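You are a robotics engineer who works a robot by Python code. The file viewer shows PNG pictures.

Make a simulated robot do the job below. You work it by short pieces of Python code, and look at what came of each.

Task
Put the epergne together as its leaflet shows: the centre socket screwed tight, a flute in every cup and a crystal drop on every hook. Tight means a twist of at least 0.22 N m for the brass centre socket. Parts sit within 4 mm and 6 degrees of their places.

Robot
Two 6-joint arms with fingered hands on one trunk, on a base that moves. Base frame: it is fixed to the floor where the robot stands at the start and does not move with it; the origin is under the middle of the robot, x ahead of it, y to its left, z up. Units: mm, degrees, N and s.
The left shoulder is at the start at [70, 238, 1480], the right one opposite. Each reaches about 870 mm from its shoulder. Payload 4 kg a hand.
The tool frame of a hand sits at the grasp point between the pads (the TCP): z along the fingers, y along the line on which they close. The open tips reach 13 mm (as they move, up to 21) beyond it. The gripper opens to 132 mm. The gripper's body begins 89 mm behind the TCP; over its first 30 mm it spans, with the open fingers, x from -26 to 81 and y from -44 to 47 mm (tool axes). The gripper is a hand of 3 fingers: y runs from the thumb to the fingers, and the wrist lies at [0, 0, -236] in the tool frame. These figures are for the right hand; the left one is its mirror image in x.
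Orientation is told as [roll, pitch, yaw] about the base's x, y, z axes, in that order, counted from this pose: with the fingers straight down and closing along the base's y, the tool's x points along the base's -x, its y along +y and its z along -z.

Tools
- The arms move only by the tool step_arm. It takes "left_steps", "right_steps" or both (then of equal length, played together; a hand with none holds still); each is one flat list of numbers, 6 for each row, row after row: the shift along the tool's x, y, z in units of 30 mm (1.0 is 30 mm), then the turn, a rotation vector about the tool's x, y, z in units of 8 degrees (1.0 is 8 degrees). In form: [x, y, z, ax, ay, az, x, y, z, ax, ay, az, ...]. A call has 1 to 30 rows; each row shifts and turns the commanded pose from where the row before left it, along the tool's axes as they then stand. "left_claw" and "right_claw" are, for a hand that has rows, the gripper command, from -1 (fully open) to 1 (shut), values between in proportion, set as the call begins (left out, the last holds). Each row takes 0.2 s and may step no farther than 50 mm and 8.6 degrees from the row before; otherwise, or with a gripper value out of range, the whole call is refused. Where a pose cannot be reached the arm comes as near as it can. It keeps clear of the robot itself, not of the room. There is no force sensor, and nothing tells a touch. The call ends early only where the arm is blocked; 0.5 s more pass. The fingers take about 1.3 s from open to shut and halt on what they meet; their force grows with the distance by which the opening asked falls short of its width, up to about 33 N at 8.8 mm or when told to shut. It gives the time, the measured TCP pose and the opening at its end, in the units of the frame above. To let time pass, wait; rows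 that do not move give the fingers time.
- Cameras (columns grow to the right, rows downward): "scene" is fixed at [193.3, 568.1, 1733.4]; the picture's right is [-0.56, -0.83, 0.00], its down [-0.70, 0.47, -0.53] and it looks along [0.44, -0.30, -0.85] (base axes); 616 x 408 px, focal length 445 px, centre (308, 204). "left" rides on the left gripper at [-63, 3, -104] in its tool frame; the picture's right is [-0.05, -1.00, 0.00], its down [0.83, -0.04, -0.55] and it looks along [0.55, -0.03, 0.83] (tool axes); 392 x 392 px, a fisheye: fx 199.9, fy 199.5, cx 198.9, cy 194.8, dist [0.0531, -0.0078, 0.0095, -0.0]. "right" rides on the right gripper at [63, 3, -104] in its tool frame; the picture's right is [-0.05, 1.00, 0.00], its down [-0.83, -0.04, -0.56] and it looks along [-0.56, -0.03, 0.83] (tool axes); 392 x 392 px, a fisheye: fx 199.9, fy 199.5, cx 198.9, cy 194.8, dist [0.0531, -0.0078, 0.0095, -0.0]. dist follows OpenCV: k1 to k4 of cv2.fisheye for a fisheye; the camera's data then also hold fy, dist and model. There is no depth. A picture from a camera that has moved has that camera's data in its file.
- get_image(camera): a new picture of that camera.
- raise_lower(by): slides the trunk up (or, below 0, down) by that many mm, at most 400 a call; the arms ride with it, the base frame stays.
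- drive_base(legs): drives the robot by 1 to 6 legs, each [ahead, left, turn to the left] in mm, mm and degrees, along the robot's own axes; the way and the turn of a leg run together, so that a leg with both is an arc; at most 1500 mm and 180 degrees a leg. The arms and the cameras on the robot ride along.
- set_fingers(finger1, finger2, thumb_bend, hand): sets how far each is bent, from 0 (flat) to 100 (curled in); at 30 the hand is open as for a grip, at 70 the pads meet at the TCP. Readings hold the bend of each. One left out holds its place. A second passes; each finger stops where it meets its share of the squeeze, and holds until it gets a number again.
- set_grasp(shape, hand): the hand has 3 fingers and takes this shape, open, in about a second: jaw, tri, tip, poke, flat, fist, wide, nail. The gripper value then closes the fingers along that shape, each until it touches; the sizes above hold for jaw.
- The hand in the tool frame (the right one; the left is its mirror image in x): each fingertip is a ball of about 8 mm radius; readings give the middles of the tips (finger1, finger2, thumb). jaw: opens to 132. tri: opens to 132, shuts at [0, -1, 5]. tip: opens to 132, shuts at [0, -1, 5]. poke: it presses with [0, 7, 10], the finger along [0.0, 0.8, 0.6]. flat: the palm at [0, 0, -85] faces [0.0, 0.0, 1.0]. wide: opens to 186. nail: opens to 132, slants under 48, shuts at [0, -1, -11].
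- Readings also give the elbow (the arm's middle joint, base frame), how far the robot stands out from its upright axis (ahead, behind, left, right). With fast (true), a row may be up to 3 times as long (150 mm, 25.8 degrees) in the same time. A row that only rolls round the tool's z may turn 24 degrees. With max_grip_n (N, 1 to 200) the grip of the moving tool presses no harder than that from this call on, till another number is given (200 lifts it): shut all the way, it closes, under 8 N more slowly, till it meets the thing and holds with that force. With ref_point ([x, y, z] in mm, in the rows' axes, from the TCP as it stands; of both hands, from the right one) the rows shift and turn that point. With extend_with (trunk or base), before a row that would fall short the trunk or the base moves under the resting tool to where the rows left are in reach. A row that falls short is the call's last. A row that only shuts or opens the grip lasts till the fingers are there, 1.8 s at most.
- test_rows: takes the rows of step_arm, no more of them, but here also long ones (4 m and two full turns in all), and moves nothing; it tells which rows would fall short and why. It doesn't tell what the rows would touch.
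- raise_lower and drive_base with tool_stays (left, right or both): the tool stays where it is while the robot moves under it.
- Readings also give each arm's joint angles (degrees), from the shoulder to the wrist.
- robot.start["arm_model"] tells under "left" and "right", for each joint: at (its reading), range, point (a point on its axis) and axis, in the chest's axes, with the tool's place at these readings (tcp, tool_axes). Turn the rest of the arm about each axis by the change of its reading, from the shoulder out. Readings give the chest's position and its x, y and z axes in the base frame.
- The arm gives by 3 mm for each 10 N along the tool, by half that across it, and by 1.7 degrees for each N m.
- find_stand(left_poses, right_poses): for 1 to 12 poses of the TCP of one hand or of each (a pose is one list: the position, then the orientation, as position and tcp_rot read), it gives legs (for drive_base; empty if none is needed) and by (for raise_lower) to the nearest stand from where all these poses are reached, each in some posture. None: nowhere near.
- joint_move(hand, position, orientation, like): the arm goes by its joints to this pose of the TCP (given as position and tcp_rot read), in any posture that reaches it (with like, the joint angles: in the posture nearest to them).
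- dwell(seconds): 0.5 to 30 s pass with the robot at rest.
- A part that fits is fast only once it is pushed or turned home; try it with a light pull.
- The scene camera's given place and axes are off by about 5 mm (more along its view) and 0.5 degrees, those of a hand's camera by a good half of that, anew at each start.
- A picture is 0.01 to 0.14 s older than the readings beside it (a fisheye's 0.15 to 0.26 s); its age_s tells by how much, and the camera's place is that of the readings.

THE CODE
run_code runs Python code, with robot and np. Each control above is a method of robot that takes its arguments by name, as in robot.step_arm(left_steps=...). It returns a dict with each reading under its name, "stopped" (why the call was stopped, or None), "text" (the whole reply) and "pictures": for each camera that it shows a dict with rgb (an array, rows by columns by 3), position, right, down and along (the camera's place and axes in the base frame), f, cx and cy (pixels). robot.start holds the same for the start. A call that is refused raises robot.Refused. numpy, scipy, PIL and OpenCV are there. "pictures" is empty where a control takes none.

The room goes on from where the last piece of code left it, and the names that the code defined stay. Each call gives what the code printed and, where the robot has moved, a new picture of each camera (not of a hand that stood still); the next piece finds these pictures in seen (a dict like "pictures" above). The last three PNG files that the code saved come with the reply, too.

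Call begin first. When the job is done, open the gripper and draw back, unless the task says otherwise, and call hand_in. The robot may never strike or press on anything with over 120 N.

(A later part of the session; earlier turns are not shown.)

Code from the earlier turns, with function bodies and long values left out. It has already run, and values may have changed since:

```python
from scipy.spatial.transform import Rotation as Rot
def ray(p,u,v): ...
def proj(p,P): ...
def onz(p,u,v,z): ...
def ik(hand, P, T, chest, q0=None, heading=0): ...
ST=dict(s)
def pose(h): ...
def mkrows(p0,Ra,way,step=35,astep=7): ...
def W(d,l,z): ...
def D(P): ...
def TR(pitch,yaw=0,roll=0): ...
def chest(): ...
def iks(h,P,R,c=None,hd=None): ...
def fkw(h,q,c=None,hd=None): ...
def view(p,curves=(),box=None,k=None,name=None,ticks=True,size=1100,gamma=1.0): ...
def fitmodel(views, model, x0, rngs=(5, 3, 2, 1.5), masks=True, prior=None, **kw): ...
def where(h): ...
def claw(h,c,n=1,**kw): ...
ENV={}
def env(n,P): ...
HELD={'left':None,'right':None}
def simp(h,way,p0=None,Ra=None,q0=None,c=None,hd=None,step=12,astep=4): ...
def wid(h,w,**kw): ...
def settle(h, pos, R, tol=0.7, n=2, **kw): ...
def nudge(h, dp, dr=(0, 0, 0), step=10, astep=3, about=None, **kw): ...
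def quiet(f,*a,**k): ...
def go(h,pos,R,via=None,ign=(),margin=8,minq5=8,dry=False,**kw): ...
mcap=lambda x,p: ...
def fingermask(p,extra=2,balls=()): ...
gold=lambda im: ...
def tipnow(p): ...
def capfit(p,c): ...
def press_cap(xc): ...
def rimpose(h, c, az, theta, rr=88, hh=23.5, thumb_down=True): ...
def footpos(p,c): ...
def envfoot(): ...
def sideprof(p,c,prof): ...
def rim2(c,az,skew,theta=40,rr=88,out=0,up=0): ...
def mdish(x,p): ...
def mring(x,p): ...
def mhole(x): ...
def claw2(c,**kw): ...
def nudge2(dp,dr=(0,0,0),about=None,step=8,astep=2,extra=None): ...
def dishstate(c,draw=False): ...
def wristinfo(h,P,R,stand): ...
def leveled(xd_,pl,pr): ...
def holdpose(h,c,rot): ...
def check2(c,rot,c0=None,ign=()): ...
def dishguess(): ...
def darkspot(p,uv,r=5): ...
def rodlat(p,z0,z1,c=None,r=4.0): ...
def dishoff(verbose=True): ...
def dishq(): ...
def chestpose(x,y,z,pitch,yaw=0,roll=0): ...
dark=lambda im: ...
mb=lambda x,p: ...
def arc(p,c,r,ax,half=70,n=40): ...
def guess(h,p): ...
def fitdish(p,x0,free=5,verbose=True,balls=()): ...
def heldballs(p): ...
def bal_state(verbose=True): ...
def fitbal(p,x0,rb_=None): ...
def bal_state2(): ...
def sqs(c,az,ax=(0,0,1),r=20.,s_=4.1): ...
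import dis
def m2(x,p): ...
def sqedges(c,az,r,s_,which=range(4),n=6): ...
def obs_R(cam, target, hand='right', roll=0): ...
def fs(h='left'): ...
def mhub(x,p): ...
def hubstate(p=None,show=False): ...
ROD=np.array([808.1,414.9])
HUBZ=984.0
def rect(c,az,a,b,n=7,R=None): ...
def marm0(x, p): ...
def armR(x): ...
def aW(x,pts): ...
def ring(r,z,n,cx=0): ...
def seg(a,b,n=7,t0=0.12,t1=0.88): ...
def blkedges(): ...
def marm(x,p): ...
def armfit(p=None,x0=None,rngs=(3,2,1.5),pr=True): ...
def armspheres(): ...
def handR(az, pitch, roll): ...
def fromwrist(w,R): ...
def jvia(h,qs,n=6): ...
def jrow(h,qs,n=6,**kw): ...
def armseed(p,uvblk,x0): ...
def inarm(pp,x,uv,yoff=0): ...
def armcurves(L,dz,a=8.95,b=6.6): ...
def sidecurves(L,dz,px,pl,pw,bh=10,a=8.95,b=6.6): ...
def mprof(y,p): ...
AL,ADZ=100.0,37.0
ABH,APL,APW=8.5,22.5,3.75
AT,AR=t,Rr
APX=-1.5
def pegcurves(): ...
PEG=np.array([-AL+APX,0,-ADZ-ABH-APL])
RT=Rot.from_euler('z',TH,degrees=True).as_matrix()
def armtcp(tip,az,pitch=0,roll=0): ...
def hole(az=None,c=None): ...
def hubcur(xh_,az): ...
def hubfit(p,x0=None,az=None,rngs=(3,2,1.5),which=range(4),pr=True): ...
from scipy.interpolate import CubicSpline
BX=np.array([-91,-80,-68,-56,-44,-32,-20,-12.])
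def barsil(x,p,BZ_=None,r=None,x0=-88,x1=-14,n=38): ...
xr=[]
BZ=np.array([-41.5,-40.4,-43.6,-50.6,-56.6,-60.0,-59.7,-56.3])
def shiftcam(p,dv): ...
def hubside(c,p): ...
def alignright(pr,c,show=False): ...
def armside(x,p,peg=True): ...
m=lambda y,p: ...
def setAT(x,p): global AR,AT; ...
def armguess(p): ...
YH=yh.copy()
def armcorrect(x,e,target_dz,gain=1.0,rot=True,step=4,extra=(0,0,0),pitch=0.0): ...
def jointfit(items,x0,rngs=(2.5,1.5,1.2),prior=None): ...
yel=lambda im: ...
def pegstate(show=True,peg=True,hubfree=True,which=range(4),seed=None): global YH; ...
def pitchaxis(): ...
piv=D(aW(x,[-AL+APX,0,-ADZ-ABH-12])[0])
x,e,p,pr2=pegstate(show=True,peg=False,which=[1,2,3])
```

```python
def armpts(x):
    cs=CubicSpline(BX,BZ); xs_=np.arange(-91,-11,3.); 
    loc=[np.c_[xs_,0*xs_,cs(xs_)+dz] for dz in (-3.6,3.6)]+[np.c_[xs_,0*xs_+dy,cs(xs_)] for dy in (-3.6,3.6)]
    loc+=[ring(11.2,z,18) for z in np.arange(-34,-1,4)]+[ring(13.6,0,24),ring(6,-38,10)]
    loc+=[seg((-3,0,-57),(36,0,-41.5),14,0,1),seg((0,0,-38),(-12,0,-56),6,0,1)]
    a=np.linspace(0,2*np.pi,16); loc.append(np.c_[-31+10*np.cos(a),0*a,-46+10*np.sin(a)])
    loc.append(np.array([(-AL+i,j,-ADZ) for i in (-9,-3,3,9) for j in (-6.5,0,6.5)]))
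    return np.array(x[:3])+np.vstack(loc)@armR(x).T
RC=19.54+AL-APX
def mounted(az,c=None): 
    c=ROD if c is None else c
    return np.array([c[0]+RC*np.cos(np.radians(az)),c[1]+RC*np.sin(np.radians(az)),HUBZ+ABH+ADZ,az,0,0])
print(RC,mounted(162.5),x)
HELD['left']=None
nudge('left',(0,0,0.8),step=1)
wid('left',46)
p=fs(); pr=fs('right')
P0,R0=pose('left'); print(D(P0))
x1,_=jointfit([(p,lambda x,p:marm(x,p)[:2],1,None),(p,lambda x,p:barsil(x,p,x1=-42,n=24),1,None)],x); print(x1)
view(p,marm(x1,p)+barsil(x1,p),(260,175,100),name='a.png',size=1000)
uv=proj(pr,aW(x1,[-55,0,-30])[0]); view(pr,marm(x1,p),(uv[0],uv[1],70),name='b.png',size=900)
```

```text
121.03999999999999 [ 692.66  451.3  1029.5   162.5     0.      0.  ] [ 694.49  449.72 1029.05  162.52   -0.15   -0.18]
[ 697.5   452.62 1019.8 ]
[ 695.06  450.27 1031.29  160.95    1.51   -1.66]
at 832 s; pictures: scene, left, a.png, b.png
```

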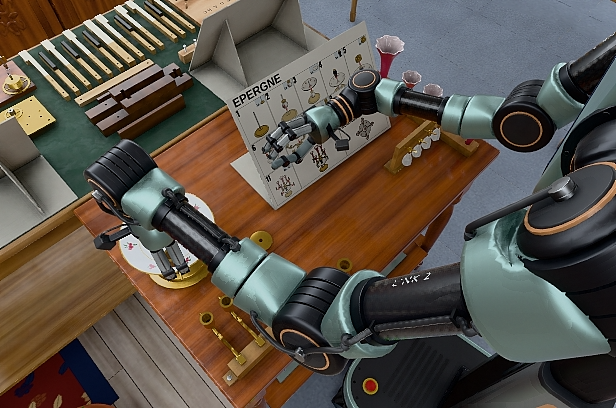

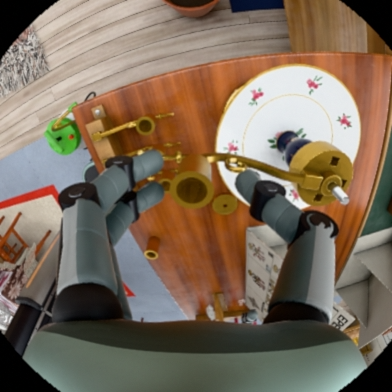

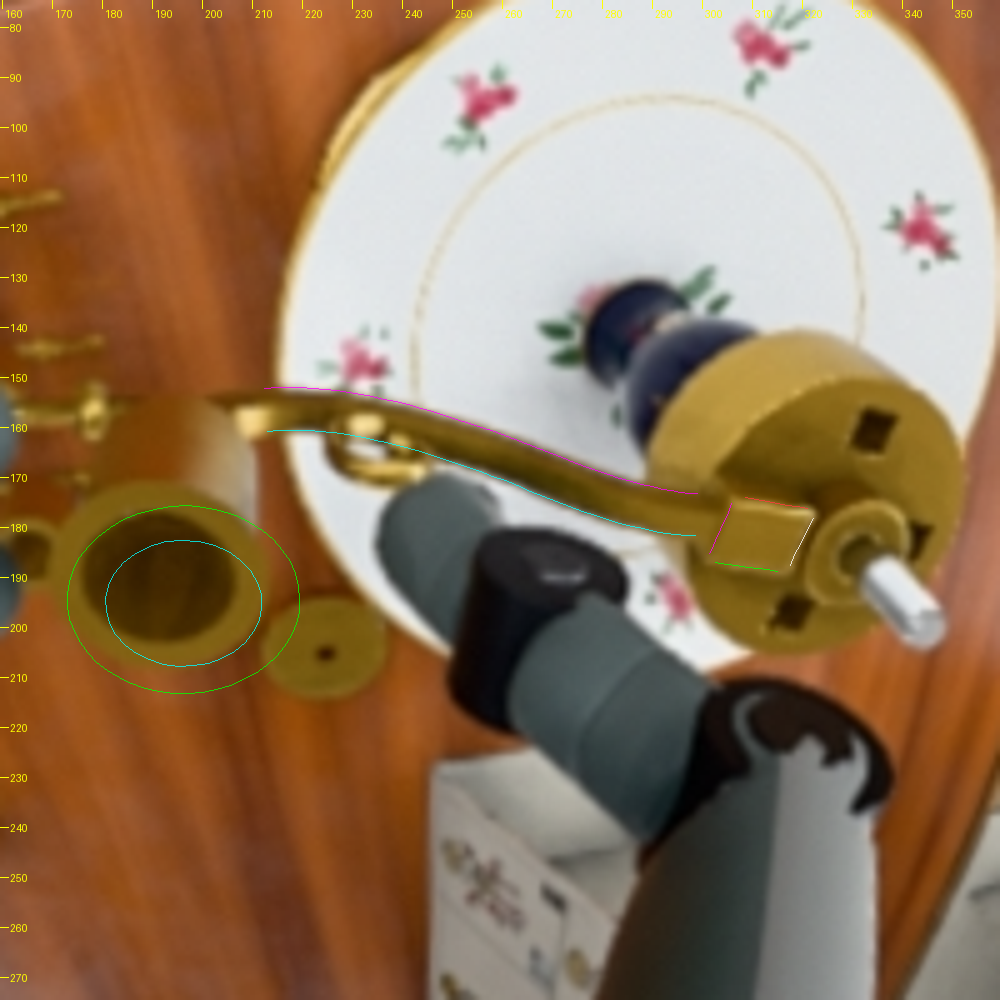

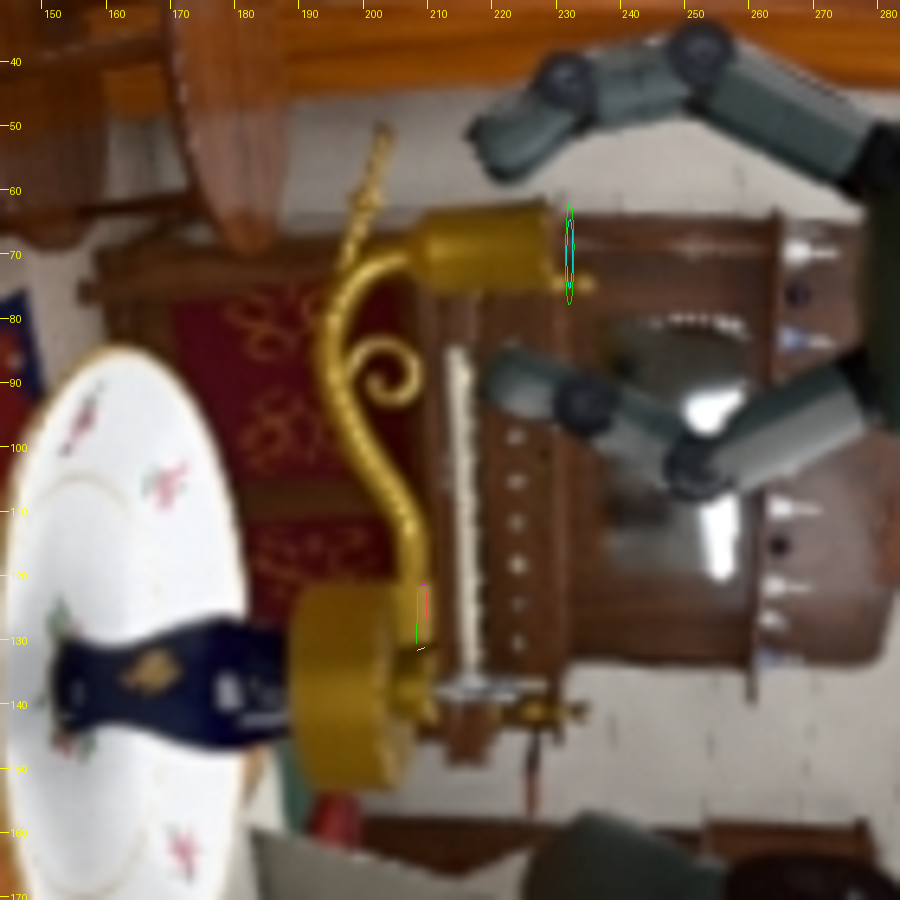

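```python
def cupfit(p,c0,rngs=(6,3,2,1.5),pitch=-2,az=162):
    return quiet(fitmodel,[p],lambda y,p:marm([*y,az,pitch,0],p)[:2],c0,rngs=rngs)
c=cupfit(p,D(onz(p,191.5,189.5,1026.5))); print(c)
Rs=TR(0,162.5-180)
tg=np.array([c[0],c[1],c[2]-10])+2.2*np.array([np.sin(np.radians(-17.5)),-np.cos(np.radians(-17.5)),0])
env('m0',armpts([*c,162.5,-2,0]))
go('left',tg,Rs,via=[((c[0]+1,c[1]-1,c[2]-8),TR(0,30))],step=10,astep=6,margin=2)
settle('left',tg,Rs)
p=fs(); c=cupfit(p,c); print(c,'in tool',p['R'].T@(W(*c)-p['P']))
view(p,marm([*c,162.5,-2,0],p),None,name='a.png',size=900)
```

```text
[ 691.93  451.07 1026.07]
Traceback (most recent call last):
  File "code174", line 7, in <module>
    go('left',tg,Rs,via=[((c[0]+1,c[1]-1,c[2]-8),TR(0,30))],step=10,astep=6,margin=2)
    ~~^^^^^^^^^^^^^^^^^^^^^^^^^^^^^^^^^^^^^^^^^^^^^^^^^^^^^^^^^^^^^^^^^^^^^^^^^^^^^^^
  File "code62", line 14, in go
    if E.max()>2 or np.abs(Q[:,5]).min()<minq5 or dq>35 or bad: raise RuntimeError('plan bad: '+msg+' min %s max %s'%(Q.min(0),Q.max(0)))
                                                                ^^^^^^^^^^^^^^^^^^^^^^^^^^^^^^^^^^^^^^^^^^^^^^^^^^^^^^^^^^^^^^^^^^^^^^^^^
RuntimeError: plan bad: err 162.3 minq5 77 dq 75 qend [ 65.  10.   0.   2.   5. -83. 139.] clear {'m0': (10.0, 'fing', 0)} min [ 58.21  10.45   0.     2.     5.12 -82.9  138.74] max [ 65.24  24.07   0.     2.    40.99 -76.92 172.  ]
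at 832 s; pictures: scene
```

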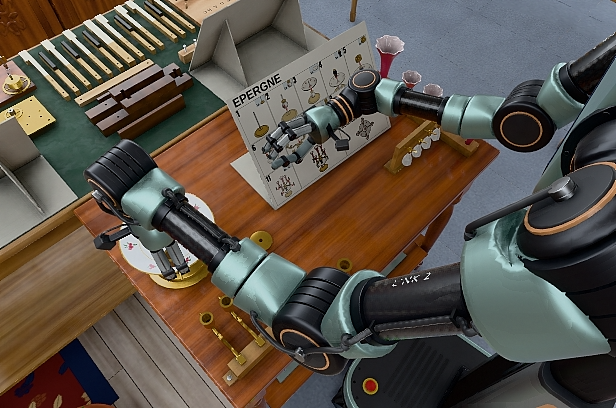

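```python
where('left'); print(ST['chest position'],ST['robot x, y, heading'],ST['left joints allow a turn about the tool\'s z of'])
print(tg,c)
print(iks('left',W(*tg),Rs))
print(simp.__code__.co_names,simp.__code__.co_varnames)
```

```text
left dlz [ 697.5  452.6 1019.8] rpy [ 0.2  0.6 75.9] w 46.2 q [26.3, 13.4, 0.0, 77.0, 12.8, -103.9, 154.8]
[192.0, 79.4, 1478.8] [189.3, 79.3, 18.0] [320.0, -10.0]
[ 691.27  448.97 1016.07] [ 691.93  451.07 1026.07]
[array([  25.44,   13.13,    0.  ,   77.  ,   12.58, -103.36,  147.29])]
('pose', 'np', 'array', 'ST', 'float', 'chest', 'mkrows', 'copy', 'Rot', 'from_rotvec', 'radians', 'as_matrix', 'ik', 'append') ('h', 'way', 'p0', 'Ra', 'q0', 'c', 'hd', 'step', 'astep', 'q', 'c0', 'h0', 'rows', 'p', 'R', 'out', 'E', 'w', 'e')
at 832 s; pictures: none, as the robot has not moved
```

```python
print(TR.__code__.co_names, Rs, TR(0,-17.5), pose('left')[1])
print(iks('left',W(*tg),TR(0,30)),iks('left',W(*tg),TR(0,75)))
import builtins
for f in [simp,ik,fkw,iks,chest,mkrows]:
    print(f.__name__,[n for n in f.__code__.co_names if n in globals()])
```

```text
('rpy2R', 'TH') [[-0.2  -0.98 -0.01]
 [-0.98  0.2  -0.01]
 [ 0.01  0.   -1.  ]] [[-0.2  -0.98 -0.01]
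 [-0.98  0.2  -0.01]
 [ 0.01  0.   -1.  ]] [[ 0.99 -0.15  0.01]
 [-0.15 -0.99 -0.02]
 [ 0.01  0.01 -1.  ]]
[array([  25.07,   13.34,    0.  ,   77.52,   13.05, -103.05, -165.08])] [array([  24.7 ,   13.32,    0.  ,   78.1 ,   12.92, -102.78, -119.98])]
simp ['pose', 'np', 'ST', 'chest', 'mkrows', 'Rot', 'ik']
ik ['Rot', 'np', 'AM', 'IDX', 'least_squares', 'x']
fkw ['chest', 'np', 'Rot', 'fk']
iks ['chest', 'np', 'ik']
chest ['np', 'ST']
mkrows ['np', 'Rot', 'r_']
at 832 s; pictures: none, as the robot has not moved
```

```python
R0=np.diag([-1.,1,-1])
import types
used=set()
def gn(co):
    s=set(i.argval for i in dis.get_instructions(co) if i.opname=='LOAD_GLOBAL')
    for k_ in co.co_consts:
        if hasattr(k_,'co_code'): s|=gn(k_)
    return s
for n_,f_ in list(globals().items()):
    if isinstance(f_,types.FunctionType) and f_.__code__.co_filename.startswith('code'):
        for u_ in gn(f_.__code__):
            if u_ in globals() and not callable(globals()[u_]) and not isinstance(globals()[u_],types.ModuleType): used.add((u_,n_))
from collections import defaultdict
dd=defaultdict(list)
for a_,b_ in used: dd[a_].append(b_)
print({k_:v_[:4] for k_,v_ in sorted(dd.items())})
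print(TR(0,-160),pose('left'))
```

```text
{'AA': ['blkedges'], 'AB': ['blkedges'], 'ABH': ['mounted', 'pegcurves', 'armside'], 'ADZ': ['pegcurves', 'blkedges', 'armfit', 'armseed'], 'AL': ['armside', 'blkedges', 'armpts', 'pegcurves'], 'AM': ['ik', 'fk'], 'APL': ['pegcurves', 'armside'], 'APW': ['pegcurves', 'armside'], 'APX': ['pegcurves', 'armside'], 'AR': ['armspheres', 'armfit', 'armguess', 'armtcp'], 'ARI': ['armcurves', 'marm'], 'ARO': ['armcurves', 'marm'], 'AT': ['armfit', 'armguess', 'armtcp', 'armspheres'], 'BAL': ['mb'], 'BR': ['barsil'], 'BX': ['barsil', 'armpts'], 'BZ': ['barsil', 'armpts'], 'DT': ['dishguess'], 'ENV': ['env', 'clear'], 'F2T': ['tipnow'], 'FLOOR': ['baseclear'], 'HAZ': ['hole', 'hubfit'], 'HB': ['mhub'], 'HELD': ['heldballs', 'robsph'], 'HT': ['ortho', 'nudge2', 'leveled', 'nudge'], 'HUBZ': ['pegstate', 'mounted', 'm', 'hubfit'], 'IDX': ['ik'], 'KM': ['knop_state'], 'KPROF': ['envfoot'], 'LEAF': ['lp'], 'NOM': ['fix', 'camtool'], 'OA': ['held_knop', 'held', 'guess'], 'OT': ['held_knop', 'bal_state', 'held', 'guess'], 'PEG': ['armcorrect', 'pegstate', 'armtcp'], 'R0': ['rpy2R', 'R2rpy'], 'RC': ['mounted'], 'REL': ['holdpose'], 'ROD': ['slide', 'envfoot', 'mounted', 'knop_state'], 'RODTOP': ['envfoot'], 'RT': ['armguess', 'setAT', 'armtcp', 'alignright'], 'ST': ['trunk', 'snap', 'chest', 'dishstate'], 'TH': ['inarm', 'drive', 'TR', 'handR'], 'XC': ['fixraw', 'camtool'], 'YH': ['pitchaxis', 'armcorrect', 'pegstate'], 'k': ['U'], 'robot': ['jm', 'claw2', 'run_rows', 'img'], 'sift': ['feats'], 'x': ['mprof'], 'xk': ['knoppos'], 'zs': ['mb']}
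[[ 0.87  0.5   0.  ]
 [ 0.5  -0.87  0.  ]
 [ 0.    0.   -1.  ]] (array([ 609.3,  565.8, 1019.8]), array([[-0.07, -1.  , -0.  ],
       [-1.  ,  0.07, -0.01],
       [ 0.01,  0.  , -1.  ]]))
at 832 s; pictures: none, as the robot has not moved
```

```python
Rs=TR(0,162.5-180)
go('left',tg,Rs,via=[((c[0]+1,c[1]-1,c[2]-8),TR(0,30))],step=10,astep=6,margin=2)
settle('left',tg,Rs)
p=fs(); c=cupfit(p,c); print(c,'in tool',p['R'].T@(W(*c)-p['P']))
view(p,marm([*c,162.5,-2,0],p),None,name='a.png',size=900)
```

```text
[ 691.44  452.43 1025.99] in tool [  1.88   4.23 -10.19]
at 838 s; pictures: scene, left, a.png
```

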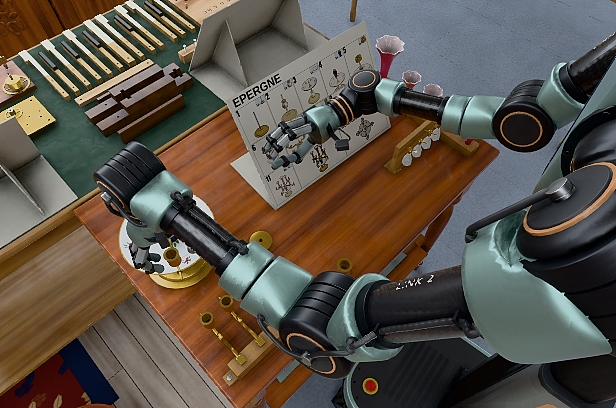

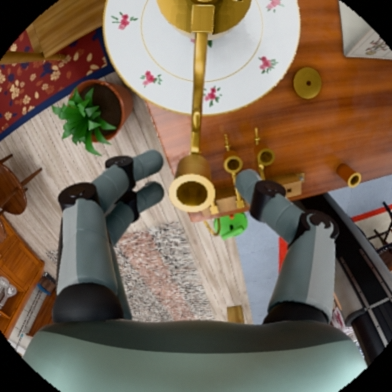

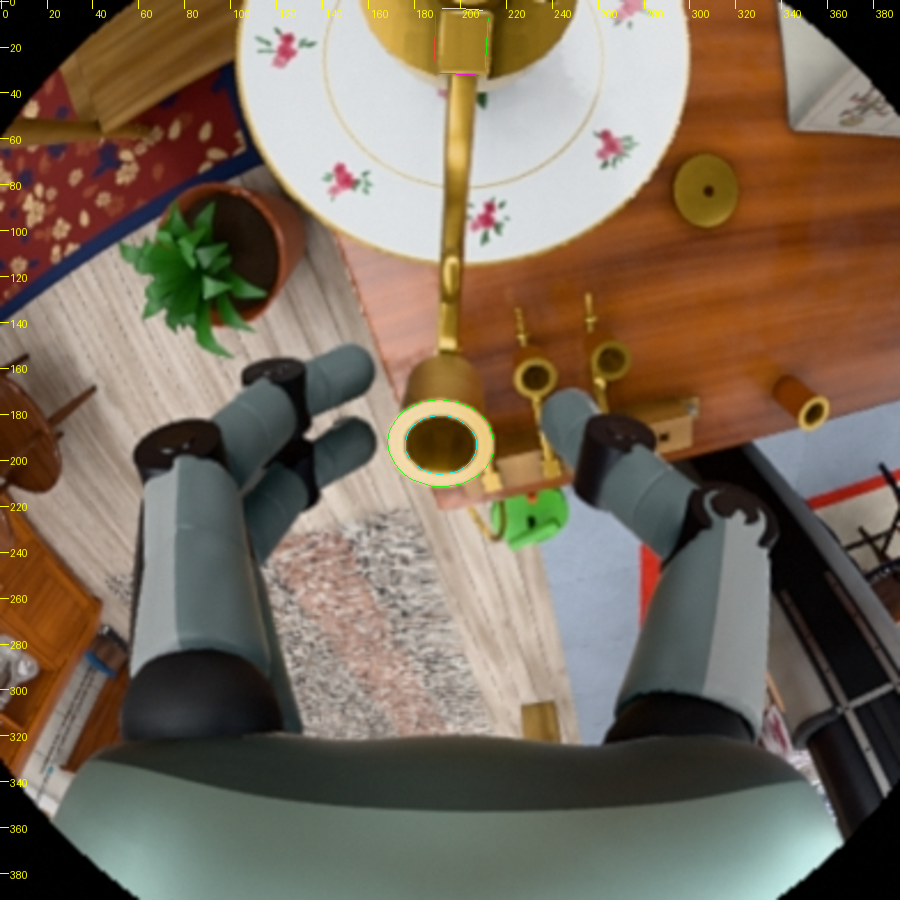

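```python
def swing(dang,n=None,step=9,astep=4,centre=None,h='left',dry=False,ign=()):
    P_,R_=pose(h); c_=W(*(ROD if centre is None else centre),0); c_[2]=P_[2]
    n=n or int(np.ceil(abs(dang)/6)); v=[]
    for a in np.linspace(0,dang,n+1)[1:]:
        Q=Rot.from_euler('z',a,degrees=True).as_matrix(); v.append((D(c_+Q@(P_-c_)),Q@R_))
    return go(h,v[-1][0],v[-1][1],via=v[:-1],step=step,astep=astep,dry=dry,ign=ign)
ct=p['R'].T@(W(*c)-p['P'])
nudge('left',RT.T@p['R']@np.array([ct[0],0,0]))
wid('left',25)
swing(88.5,dry=True,ign=('m0',))
swing(88.5,ign=('m0',))
where('left')
p=fs(); c=cupfit(p,D(p['P']+p['R']@[0,6,-10]),az=250); print(c,'in tool',p['R'].T@(W(*c)-p['P']),np.degrees(np.arctan2(*(c[:2]-ROD)[::-1])),np.linalg.norm(c[:2]-ROD))
```

```text
err 0.0 minq5 97 dq 3 qend [ 37.  -8.   0.  60.  -6. -97. 157.] clear {}
left dlz [ 770.8  301.4 1016. ] rpy [ 0.3 -0.6 70.7] w 26.7 q [36.0, -7.8, 0.0, 61.8, -7.0, -97.8, 156.4]
[ 765.7   300.05 1025.9 ] in tool [  2.12   4.41 -10.04] -110.2650183868105 122.42356056872998
at 848 s; pictures: scene, left
```

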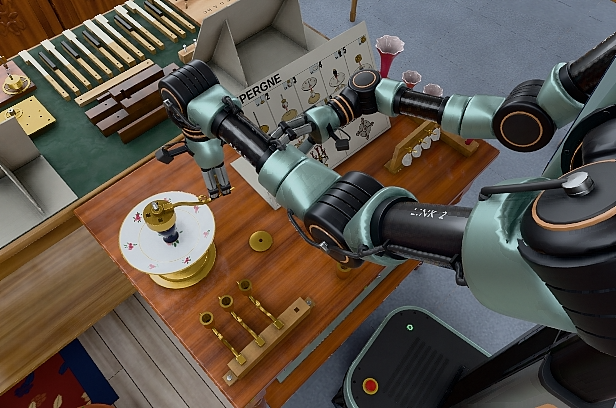

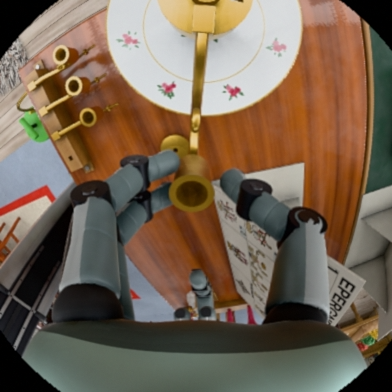

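```python
wid('left',46)
MAZ=[249.7]
def envmounted():
    for i in range(4): ENV.pop('m%d'%i,None)
    for i,a in enumerate(MAZ):
        xx=mounted(a); xx[2]-=3; xx[4]=-2; env('m%d'%i,armpts(xx))
envmounted()
for i in (1,2,3): env('arm%d'%i,armpts(xr[i]))
nudge('left',(0,0,35),step=12)
def overarm(i,first=None):
    Ra=TR(0,-89); c=xr[i]
    via=(first or [])+[((c[0]+10,c[1],960),Ra)]
    go('left',(c[0]-2.2,c[1],880),Ra,via=via,margin=4)
    p=fs(); xa=quiet(fitmodel,[p],lambda x,p:marm([*x,-1.4,0],p),c[:4],rngs=(3,2,1.5))
    off=xa[:3]-D(p['P'])
    nudge('left',(off[0]-2.3,off[1],off[2]-12.5+0),step=10)
    for k in range(3):
        p=fs(); xa=quiet(fitmodel,[p],lambda x,p:marm([*x,-1.4,0],p),xa,rngs=(3,2,1.5))
        ct=p['R'].T@(W(*xa[:3])-p['P']); print('cup',xa,'in tool',ct)
        er=ct-[0,2.3,-12.5]
        if np.abs(er).max()<0.8: break
        nudge('left',RT.T@p['R']@er)
    view(p,marm([*xa,-1.4,0],p),(245,190,110),name='a.png',size=900)
    return np.r_[xa,-1.4,0],p
xa,p=overarm(1,[((720,340,1050),TR(0,20)),((670,360,1020),TR(0,-50))])
```

```text
cup [623.79 365.71 860.45   0.66] in tool [  0.43   2.11 -12.39]
at 857 s; pictures: scene, left, a.png
```

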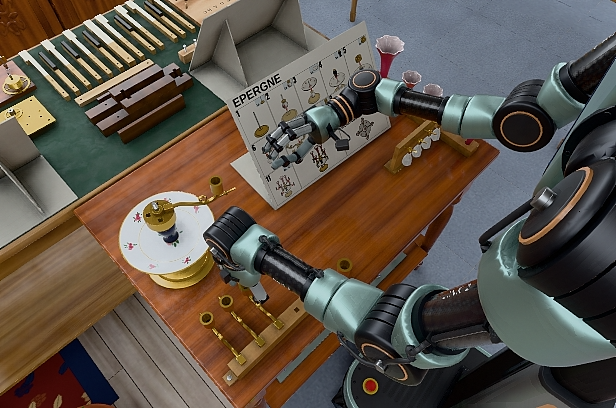

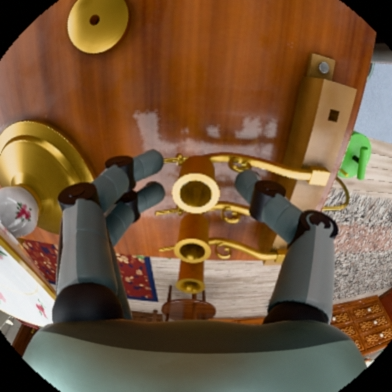

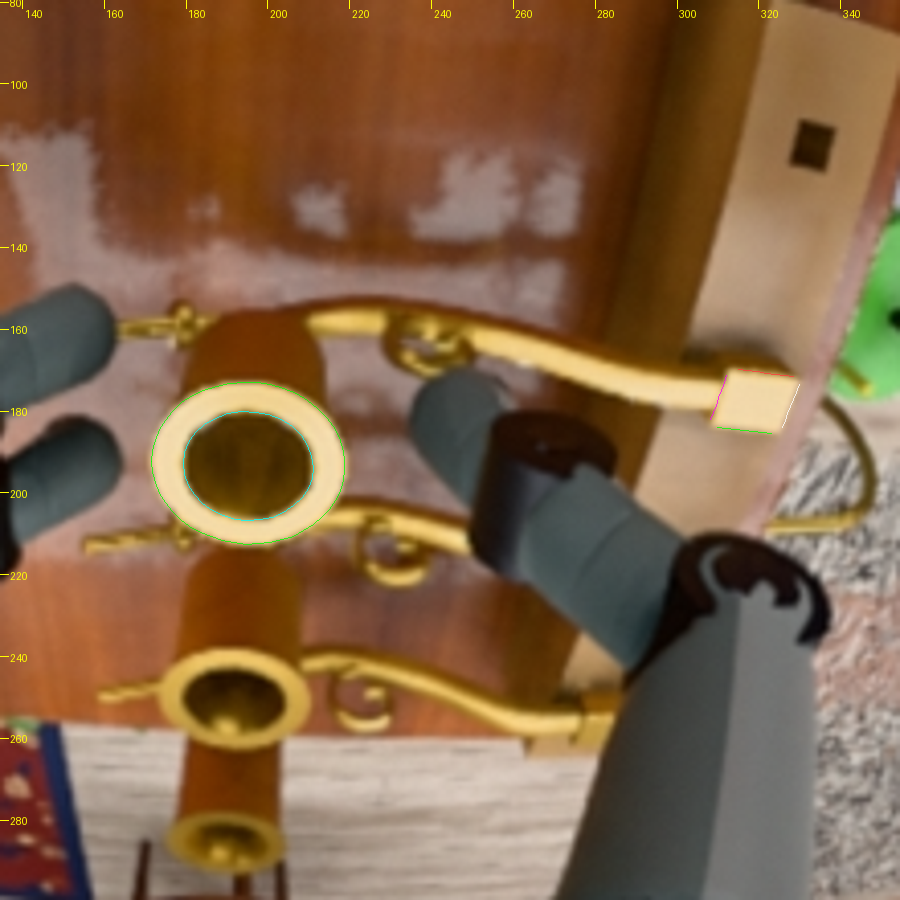

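```python
def pullarm(i,xa):
    global AT,AR
    wid('left',30); claw('left',1.0,max_grip_n=6); w0=ST['left_width']
    wid('left',13.0,max_grip_n=33); print('contact',w0,'now',ST['left_width'])
    x,AT,AR,p=armfit(x0=xa)
    for dz in (2.5,2.5,3,4.5,4.5,4.5,4.5,4.5,5):
        nudge('left',(0,0,dz),step=2.5)
        x,AT,AR,p=armfit(rngs=(2,1.5,1.2))
        if x[4]>2.5: print('tilting'); return x,p,False
    ENV.pop('arm%d'%i,None); HELD['left']=armspheres()
    view(p,marm(x,p)+[aW(x,c) for c in pegcurves()],(290,175,55),name='a.png',size=700)
    return x,p,True
x,p,ok=pullarm(1,xa)
```

```text
contact 15.8 now 15.2
cup [623.69 365.01 861.1 ] az/pitch/roll [ 0.15 -1.01 -0.32] block [523.05 364.54 825.87] | in tool [ -0.3    1.89 -13.15] [ 1.11 -0.22  1.35] tcp [621.81 365.24 847.96]
cup [623.43 363.48 863.03] az/pitch/roll [0.18 0.34 0.38] block [523.65 363.41 825.44] | in tool [ -0.56   1.24 -13.02] [-0.27  0.46  1.34] tcp [622.19 363.99 850.01]
cup [621.4  364.75 865.78] az/pitch/roll [ 0.21  1.55 -0.5 ] block [522.44 364.07 826.1 ] | in tool [ -0.25   0.04 -13.3 ] [-1.55 -0.46  1.31] tcp [621.35 364.99 852.48]
cup [621.99 363.36 868.55] az/pitch/roll [-0.1   1.35 -0.85] block [522.88 362.97 829.22] | in tool [ -0.1    0.33 -12.97] [-1.25 -0.8   1.58] tcp [621.67 363.43 855.58]
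cup [623.05 364.65 872.  ] az/pitch/roll [-0.02  0.54 -1.3 ] block [523.4  363.84 834.07] | in tool [ -0.11   0.59 -13.08] [-0.45 -1.23  1.55] tcp [622.47 364.72 858.92]
cup [624.64 364.02 877.08] az/pitch/roll [ 0.22 -0.84  0.04] block [524.11 363.66 841.56] | in tool [ -0.39   1.68 -13.21] [0.94 0.13 1.29] tcp [622.98 364.35 863.87]
cup [623.89 363.72 882.55] az/pitch/roll [-0.4  -0.37 -0.38] block [523.65 364.18 846.21] | in tool [ -0.5    1.55 -13.38] [ 0.52 -0.3   1.91] tcp [622.36 364.17 869.17]
cup [623.91 363.36 887.3 ] az/pitch/roll [-0.61 -0.02 -0.65] block [523.9  364.01 850.33] | in tool [ -0.63   1.48 -13.58] [ 0.1  -0.57  2.09] tcp [622.42 363.93 873.72]
cup [623.66 362.93 891.41] az/pitch/roll [-0.99  0.12 -1.49] block [523.73 363.69 854.22] | in tool [ -0.81   1.47 -13.79] [ 0.02 -1.41  2.43] tcp [622.19 363.68 877.61]
cup [623.47 363.67 895.53] az/pitch/roll [-0.8  -0.04 -1.2 ] block [523.45 364.29 858.61] | in tool [ -0.74   1.48 -13.7 ] [ 0.12 -1.09  2.28] tcp [621.99 364.35 881.83]
at 873 s; pictures: scene, left, a.png
```

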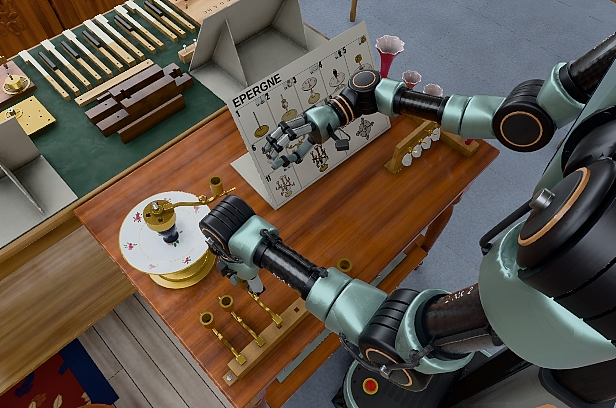

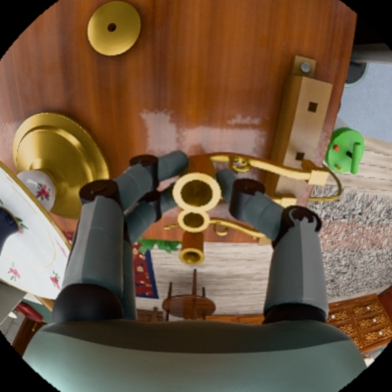

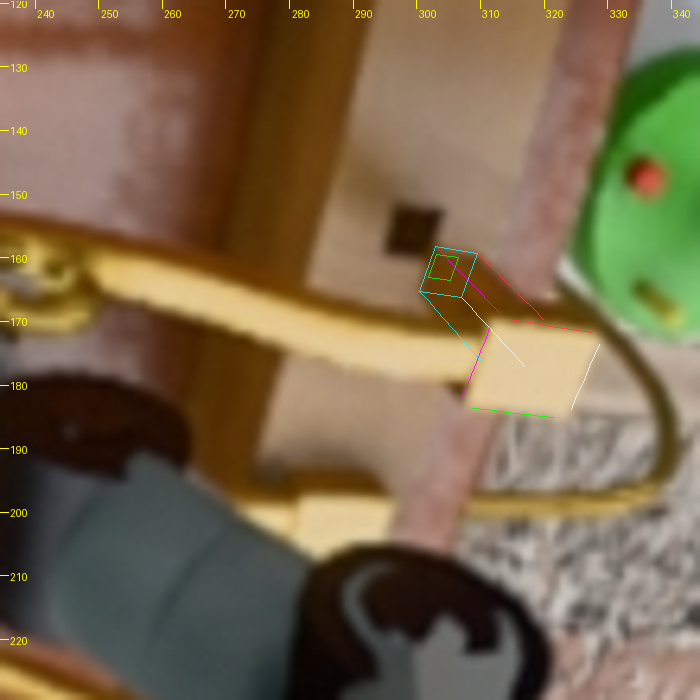

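```python
def carry(i):
    global YH
    az=MAZ[-1]-90; YH=np.array([808.7,413.3,az])
    pre=armtcp(hole(az,np.r_[YH[:2],HUBZ])+[-14,5,12],az)
    c=xr[i]
    via=[((c[0],c[1],940),TR(0,-89)),((650,(c[1]+430)/2,1010),TR(0,-85)),((668,440,1050),TR(0,-45)),((668,455,1053),TR(0,20))]
    go('left',pre[0],pre[1],via=via,dry=True)
    go('left',pre[0],pre[1],via=via,step=8,astep=3)
carry(1)
x,e,p,pr2=pegstate(which=[0,2,3])
```

```text
err 0.0 minq5 89 dq 4 qend [  25.   16.    0.   83.   16. -109.  152.] clear {'hub': (12.4, 'held', 51), 'rod': (18.9, 'held', 51), 'm0': (24.5, 'held', 50), 'armrack': (31.6, 'held', 0), 'arm2': (32.1, 'held', 0)}
hub [808.9  413.51 158.62] tip-hole dlz [-14.5    3.69  10.26] rad/tan [14.85  1.85] daz 1.4 pitch 0.0 roll 0.5 slip [-0.  -2.1 -3.   0.6  0.   0.4] tcp z 1051.7
at 890 s; pictures: scene, left, a.png, b.png, c.png
```

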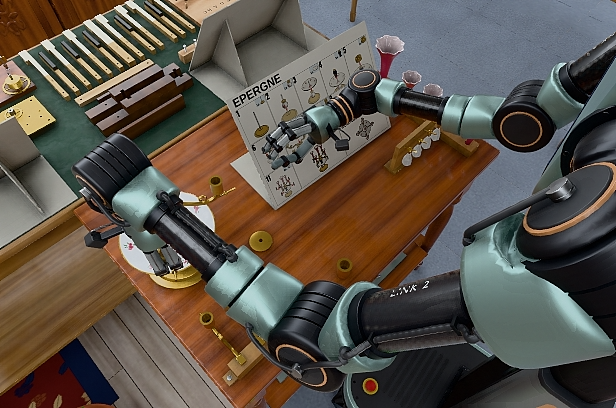

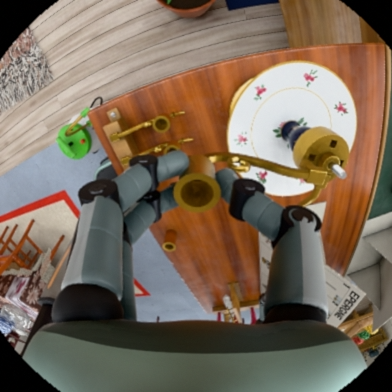

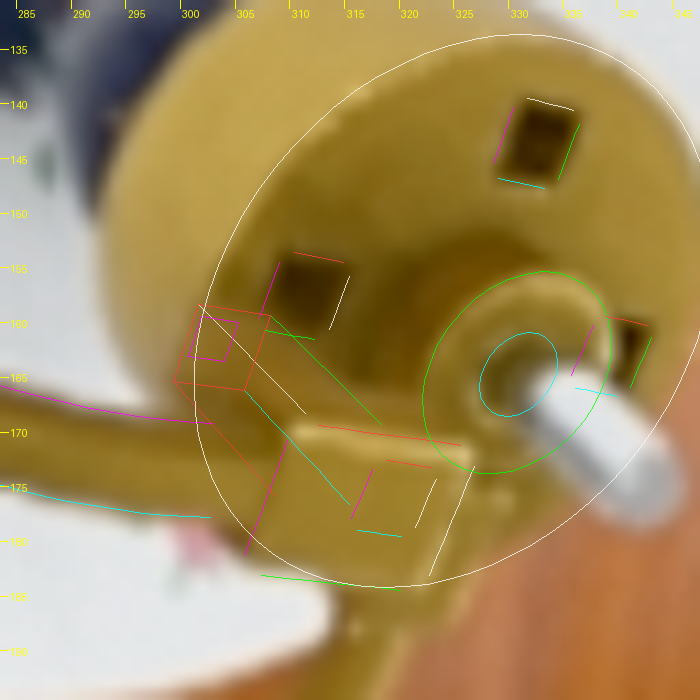

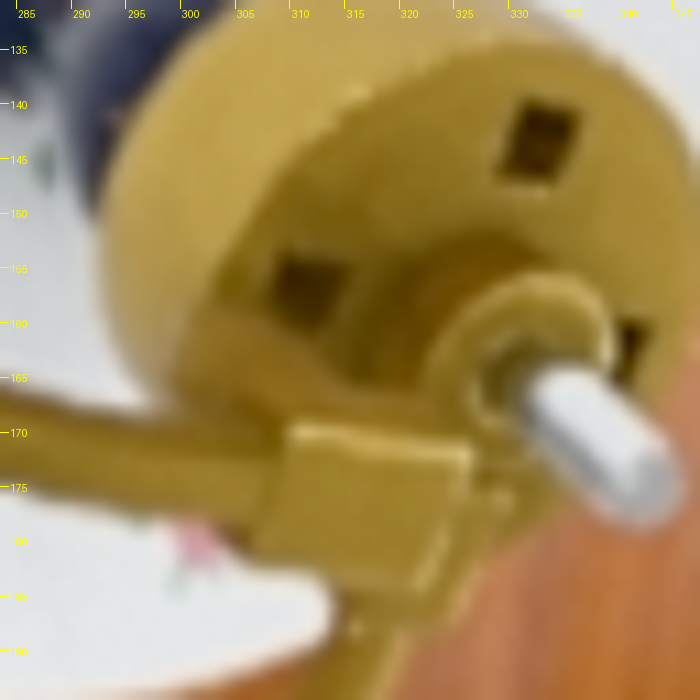

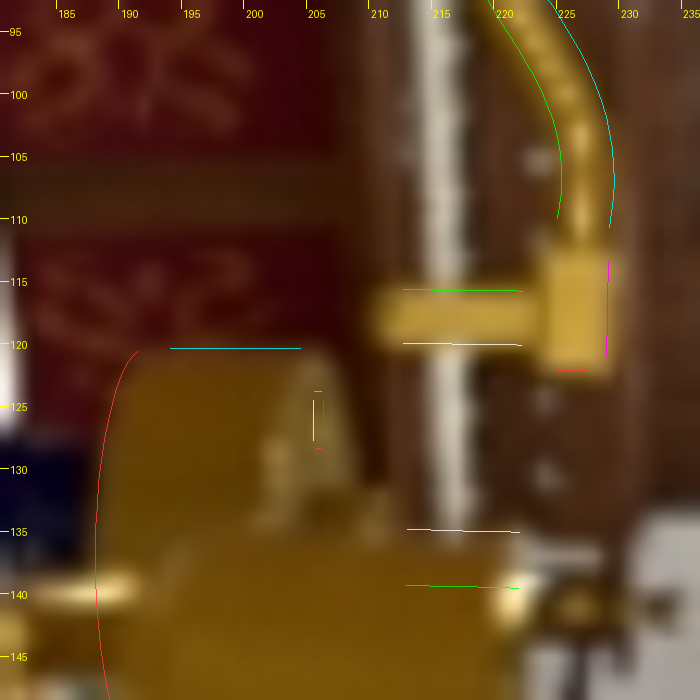

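```python
HUBUV=proj(pr2,W(*YH[:2],HUBZ))+np.array([-0.15,0.45]); print(HUBUV)
alignright0=alignright
def alignright(pr,c,show=False):
    o,dv=np.array(ray(pr,*HUBUV)); C=W(*c); t_=(C-o)@dv/(dv@dv)
    return shiftcam(pr,C-(o+dv*t_))
x,e,p,pr2=pegstate(show=False,which=[0,2,3])
armcorrect(x,e,4.5,pitch=0.5)
x,e,p,pr2=pegstate(which=[0,2,3])
```

```text
[205.76 137.4 ]
hub [808.88 413.64 158.77] tip-hole dlz [-15.04   4.18  10.28] rad/tan [15.53  1.55] daz 0.8 pitch 0.4 roll -0.4 slip [-0.3  0.2  0.7 -0.4  0.3 -0.9] tcp z 1051.6
move [15.04 -4.18 -5.78] [-0.37  0.29 -0.78]
hub [807.56 412.71 158.09] tip-hole dlz [ 0.5  -0.26  3.4 ] rad/tan [-0.56  0.05] daz 1.1 pitch 0.9 roll 0.2 slip [0.1 0.4 0.5 0.2 0.4 0.4] tcp z 1045.2
at 894 s; pictures: scene, left, a.png, b.png, c.png
```

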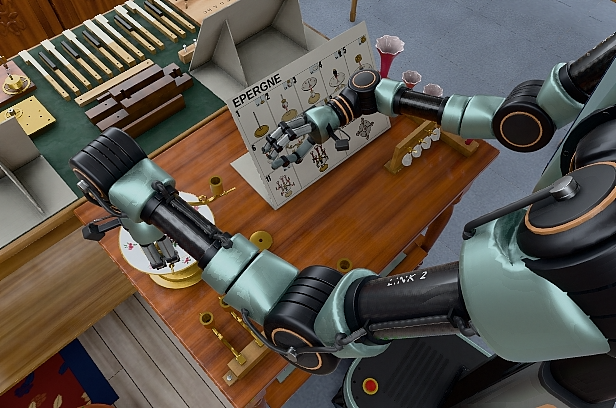

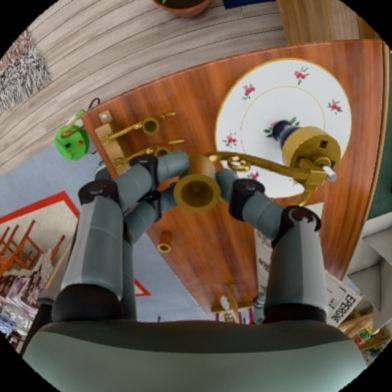

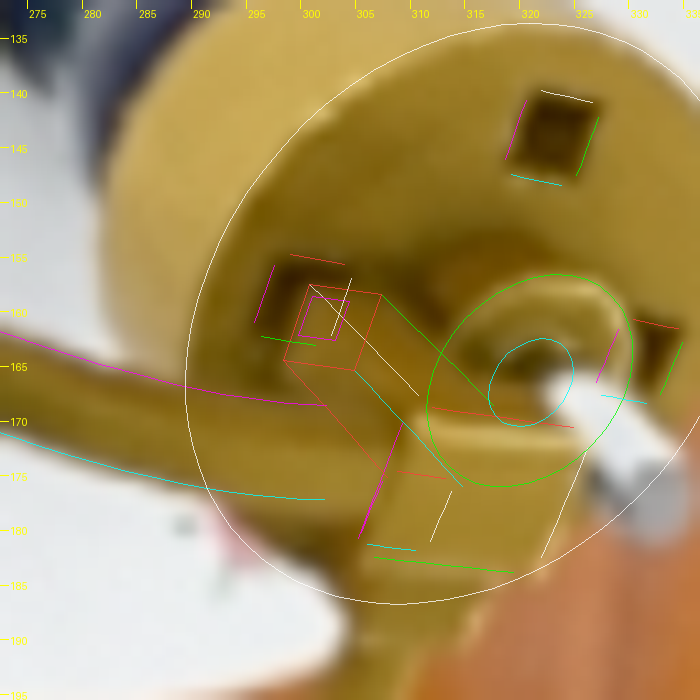

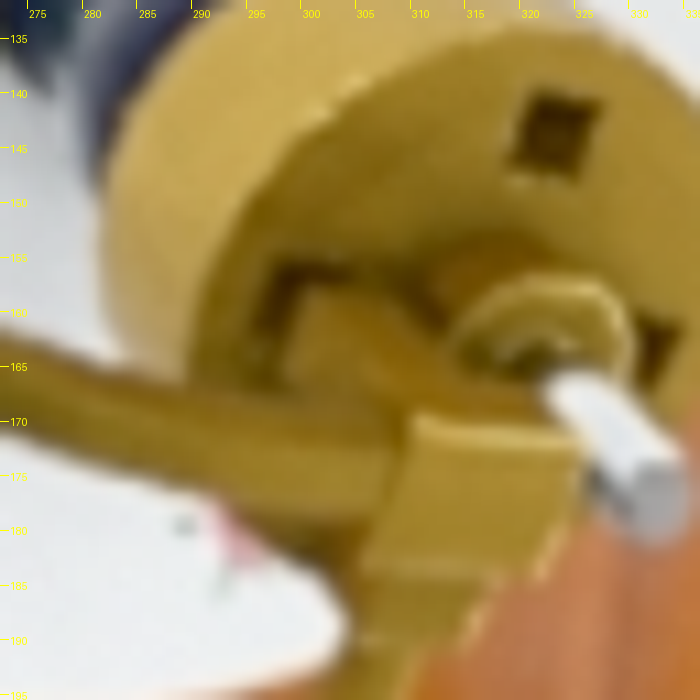

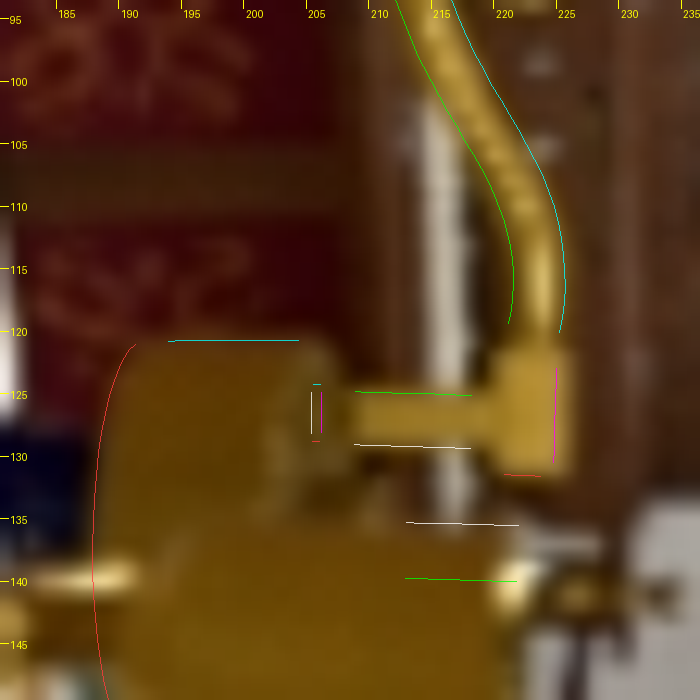

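```python
def pegdown(x,e,which):
    stuck=0
    for i in range(16):
        z0=e[2]; rem=e[2]+22.6
        if rem<0.6: break
        dz=min(3.0,rem+0.5)
        cor=-0.6*e[:2] if (e[2]>-3 and np.linalg.norm(e[:2])>0.35) else np.zeros(2)
        nudge('left',(cor[0],cor[1],-dz),step=1.5)
        x,e,p,pr2=pegstate(show=False,peg=e[2]>-4,which=which)
        if x[4]<-0.8:
            stuck+=1
            if e[2]>-3.5 or stuck>3 or e[2]<-21.8: print('stops at',e[2]); break
            piv=D(aW(x,[-AL+APX,0,-ADZ-ABH-12])[0])
            nudge('left',(0,0,0),pitchaxis()*(0.8-x[4]),about=piv,step=1.5,astep=0.7)
            x,e,p,pr2=pegstate(show=False,peg=False,which=which)
    return pegstate(show=True,peg=False,which=which)
x,e,p,pr2=pegdown(x,e,[2,3])
```

```text
hub [809.3  413.58 158.84] tip-hole dlz [ 0.07 -0.44  0.34] rad/tan [-0.23  0.39] daz 1.1 pitch 0.5 roll 0.3 slip [-0.1 -0.6 -0.9  0.6 -0.4  0.2] tcp z 1042.3
hub [809.22 413.35 158.61] tip-hole dlz [ 0.61  0.63 -2.09] rad/tan [-0.34 -0.81] daz 1.7 pitch -0.1 roll 0.4 slip [-0.3 -0.1 -0.3  0.4 -0.6  0. ] tcp z 1039.1
hub [809.01 413.31 158.06] tip-hole dlz [ 0.39  0.33 -4.16] rad/tan [-0.24 -0.45] daz 2.3 pitch -0.7 roll 0.1 slip [ 0.1 -0.6 -0.8  0.1 -0.5 -0.2] tcp z 1036.9
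hub [808.62 413.64 158.38] tip-hole dlz [ 0.5   0.32 -7.74] rad/tan [-0.34 -0.48] daz 1.2 pitch -0.1 roll -0.2 slip [ 0.1  0.9  1.4 -0.8  0.5 -0.4] tcp z 1033.0
hub [809.62 412.05 158.83] tip-hole dlz [  0.01   0.76 -11.48] rad/tan [ 0.26 -0.72] daz 1.1 pitch 0.5 roll -0.5 slip [ 0.2 -0.8 -1.   0.2  0.6 -0.2] tcp z 1031.1
hub [808.92 412.94 158.64] tip-hole dlz [ -0.84   0.7  -14.57] rad/tan [ 1.04 -0.35] daz 0.6 pitch 0.8 roll -0.5 slip [-0.1  0.7  0.6 -0.5  0.3  0. ] tcp z 1027.9
hub [809.34 412.15 158.45] tip-hole dlz [ -0.68   0.46 -14.75] rad/tan [ 0.8  -0.18] daz 1.1 pitch -0.9 roll -0.6 slip [-0.6 -0.1 -0.4  0.2 -1.7 -0.1] tcp z 1025.2
hub [808.42 412.54 159.14] tip-hole dlz [ -0.64   0.82 -17.68] rad/tan [ 0.89 -0.54] daz 0.0 pitch 2.4 roll -0.5 slip [ 1.   0.4  0.9 -0.1  1.5 -0.2] tcp z 1027.2
hub [808.48 412.48 158.63] tip-hole dlz [  0.19   0.32 -18.66] rad/tan [-0.05 -0.37] daz 0.1 pitch 1.2 roll -0.7 slip [-0.4  0.5  0.4 -0.4 -1.2 -0.2] tcp z 1023.7
hub [808.71 413.26 158.72] tip-hole dlz [ -0.29   0.78 -22.4 ] rad/tan [ 0.55 -0.62] daz -0.1 pitch 2.1 roll -1.3 slip [ 0.1  0.   0.4 -0.2  0.8 -0.6] tcp z 1021.1
hub [808.52 413.46 158.12] tip-hole dlz [ -0.04   0.56 -22.25] rad/tan [ 0.25 -0.51] daz 0.9 pitch 2.0 roll -1.0 slip [-0.  -0.1 -0.1  0.3 -0.2  0.2] tcp z 1021.1
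at 914 s; pictures: scene, left, a.png, b.png, c.png
```

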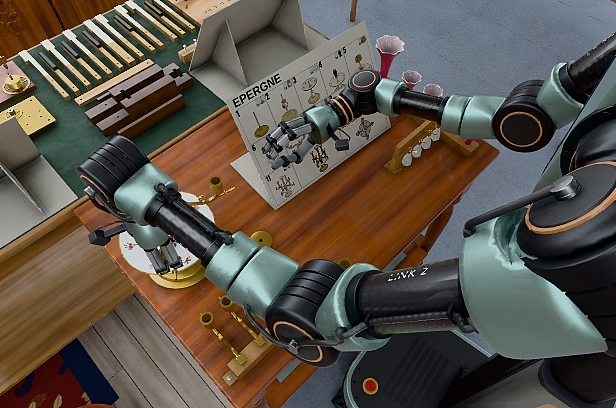

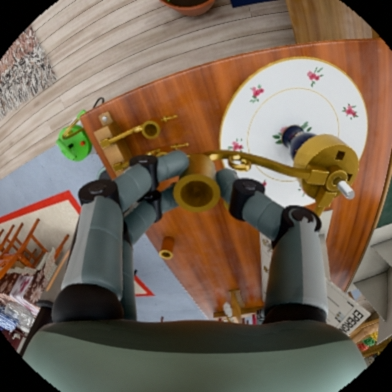

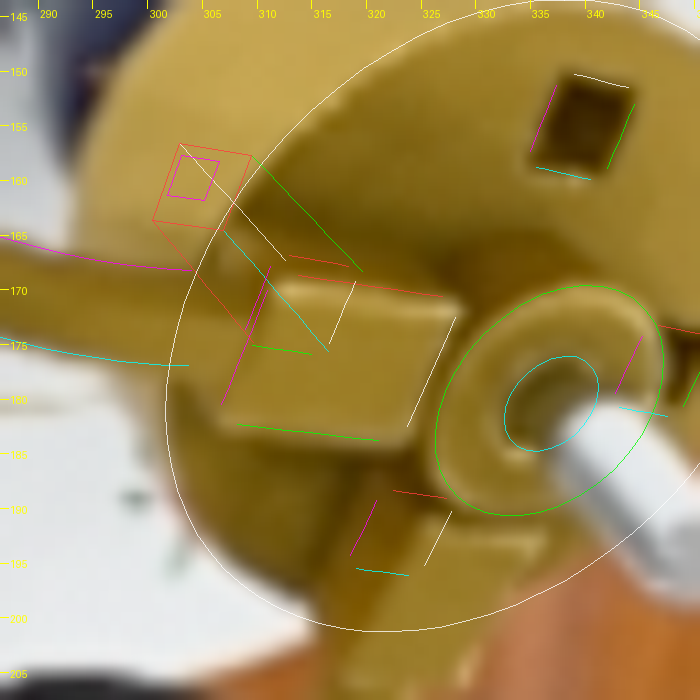

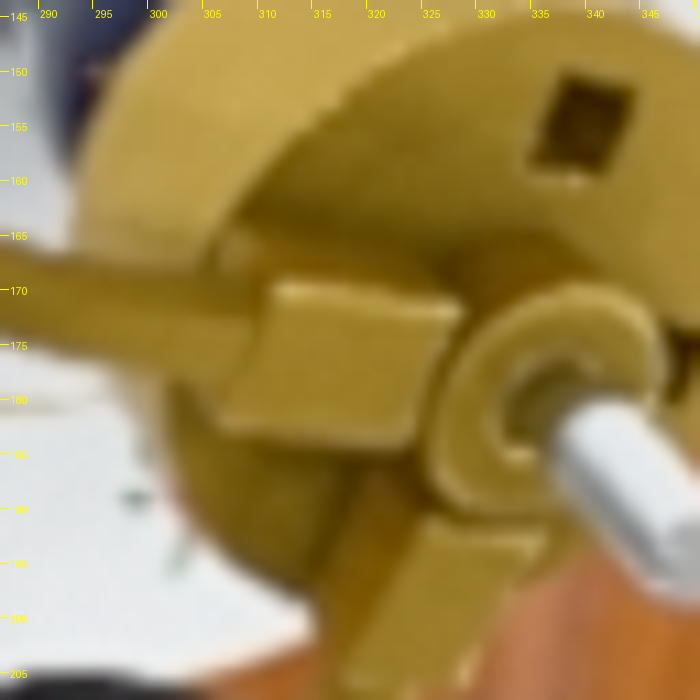

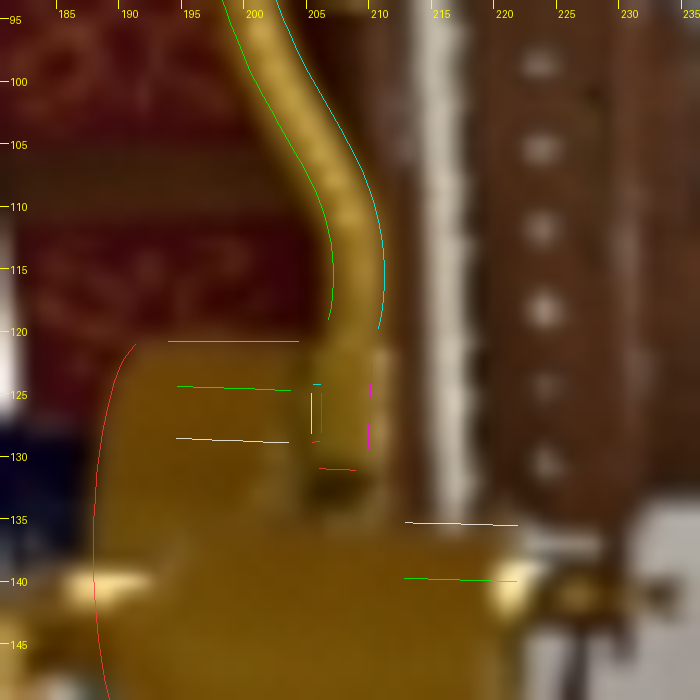

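```python
def finish(x,e,which):
    for i in range(4):
        if x[4]<0.3: break
        nudge('left',(0,0,-1.6),step=1)
        x,e,p,pr2=pegstate(show=False,peg=False,which=which)
    return pegstate(show=True,peg=False,which=which)
x,e,p,pr2=finish(x,e,[2,3])
```

```text
hub [808.37 413.04 158.22] tip-hole dlz [  0.35   0.85 -21.93] rad/tan [-0.01 -0.92] daz 0.8 pitch 0.7 roll -1.2 slip [-0.4 -0.7 -1.3  0.1 -1.3 -0.1] tcp z 1020.4
hub [808.92 412.8  158.24] tip-hole dlz [  1.     0.43 -22.28] rad/tan [-0.77 -0.77] daz 0.6 pitch -0.1 roll -1.2 slip [-0.2  0.9  1.1 -0.2 -0.6  0. ] tcp z 1017.6
hub [808.95 412.8  158.34] tip-hole dlz [  1.     0.55 -22.19] rad/tan [-0.73 -0.88] daz 0.6 pitch -0.1 roll -1.1 slip [ 0.   0.1  0.1  0.1 -0.   0.1] tcp z 1017.6
at 919 s; pictures: scene, left, a.png, b.png, c.png
```

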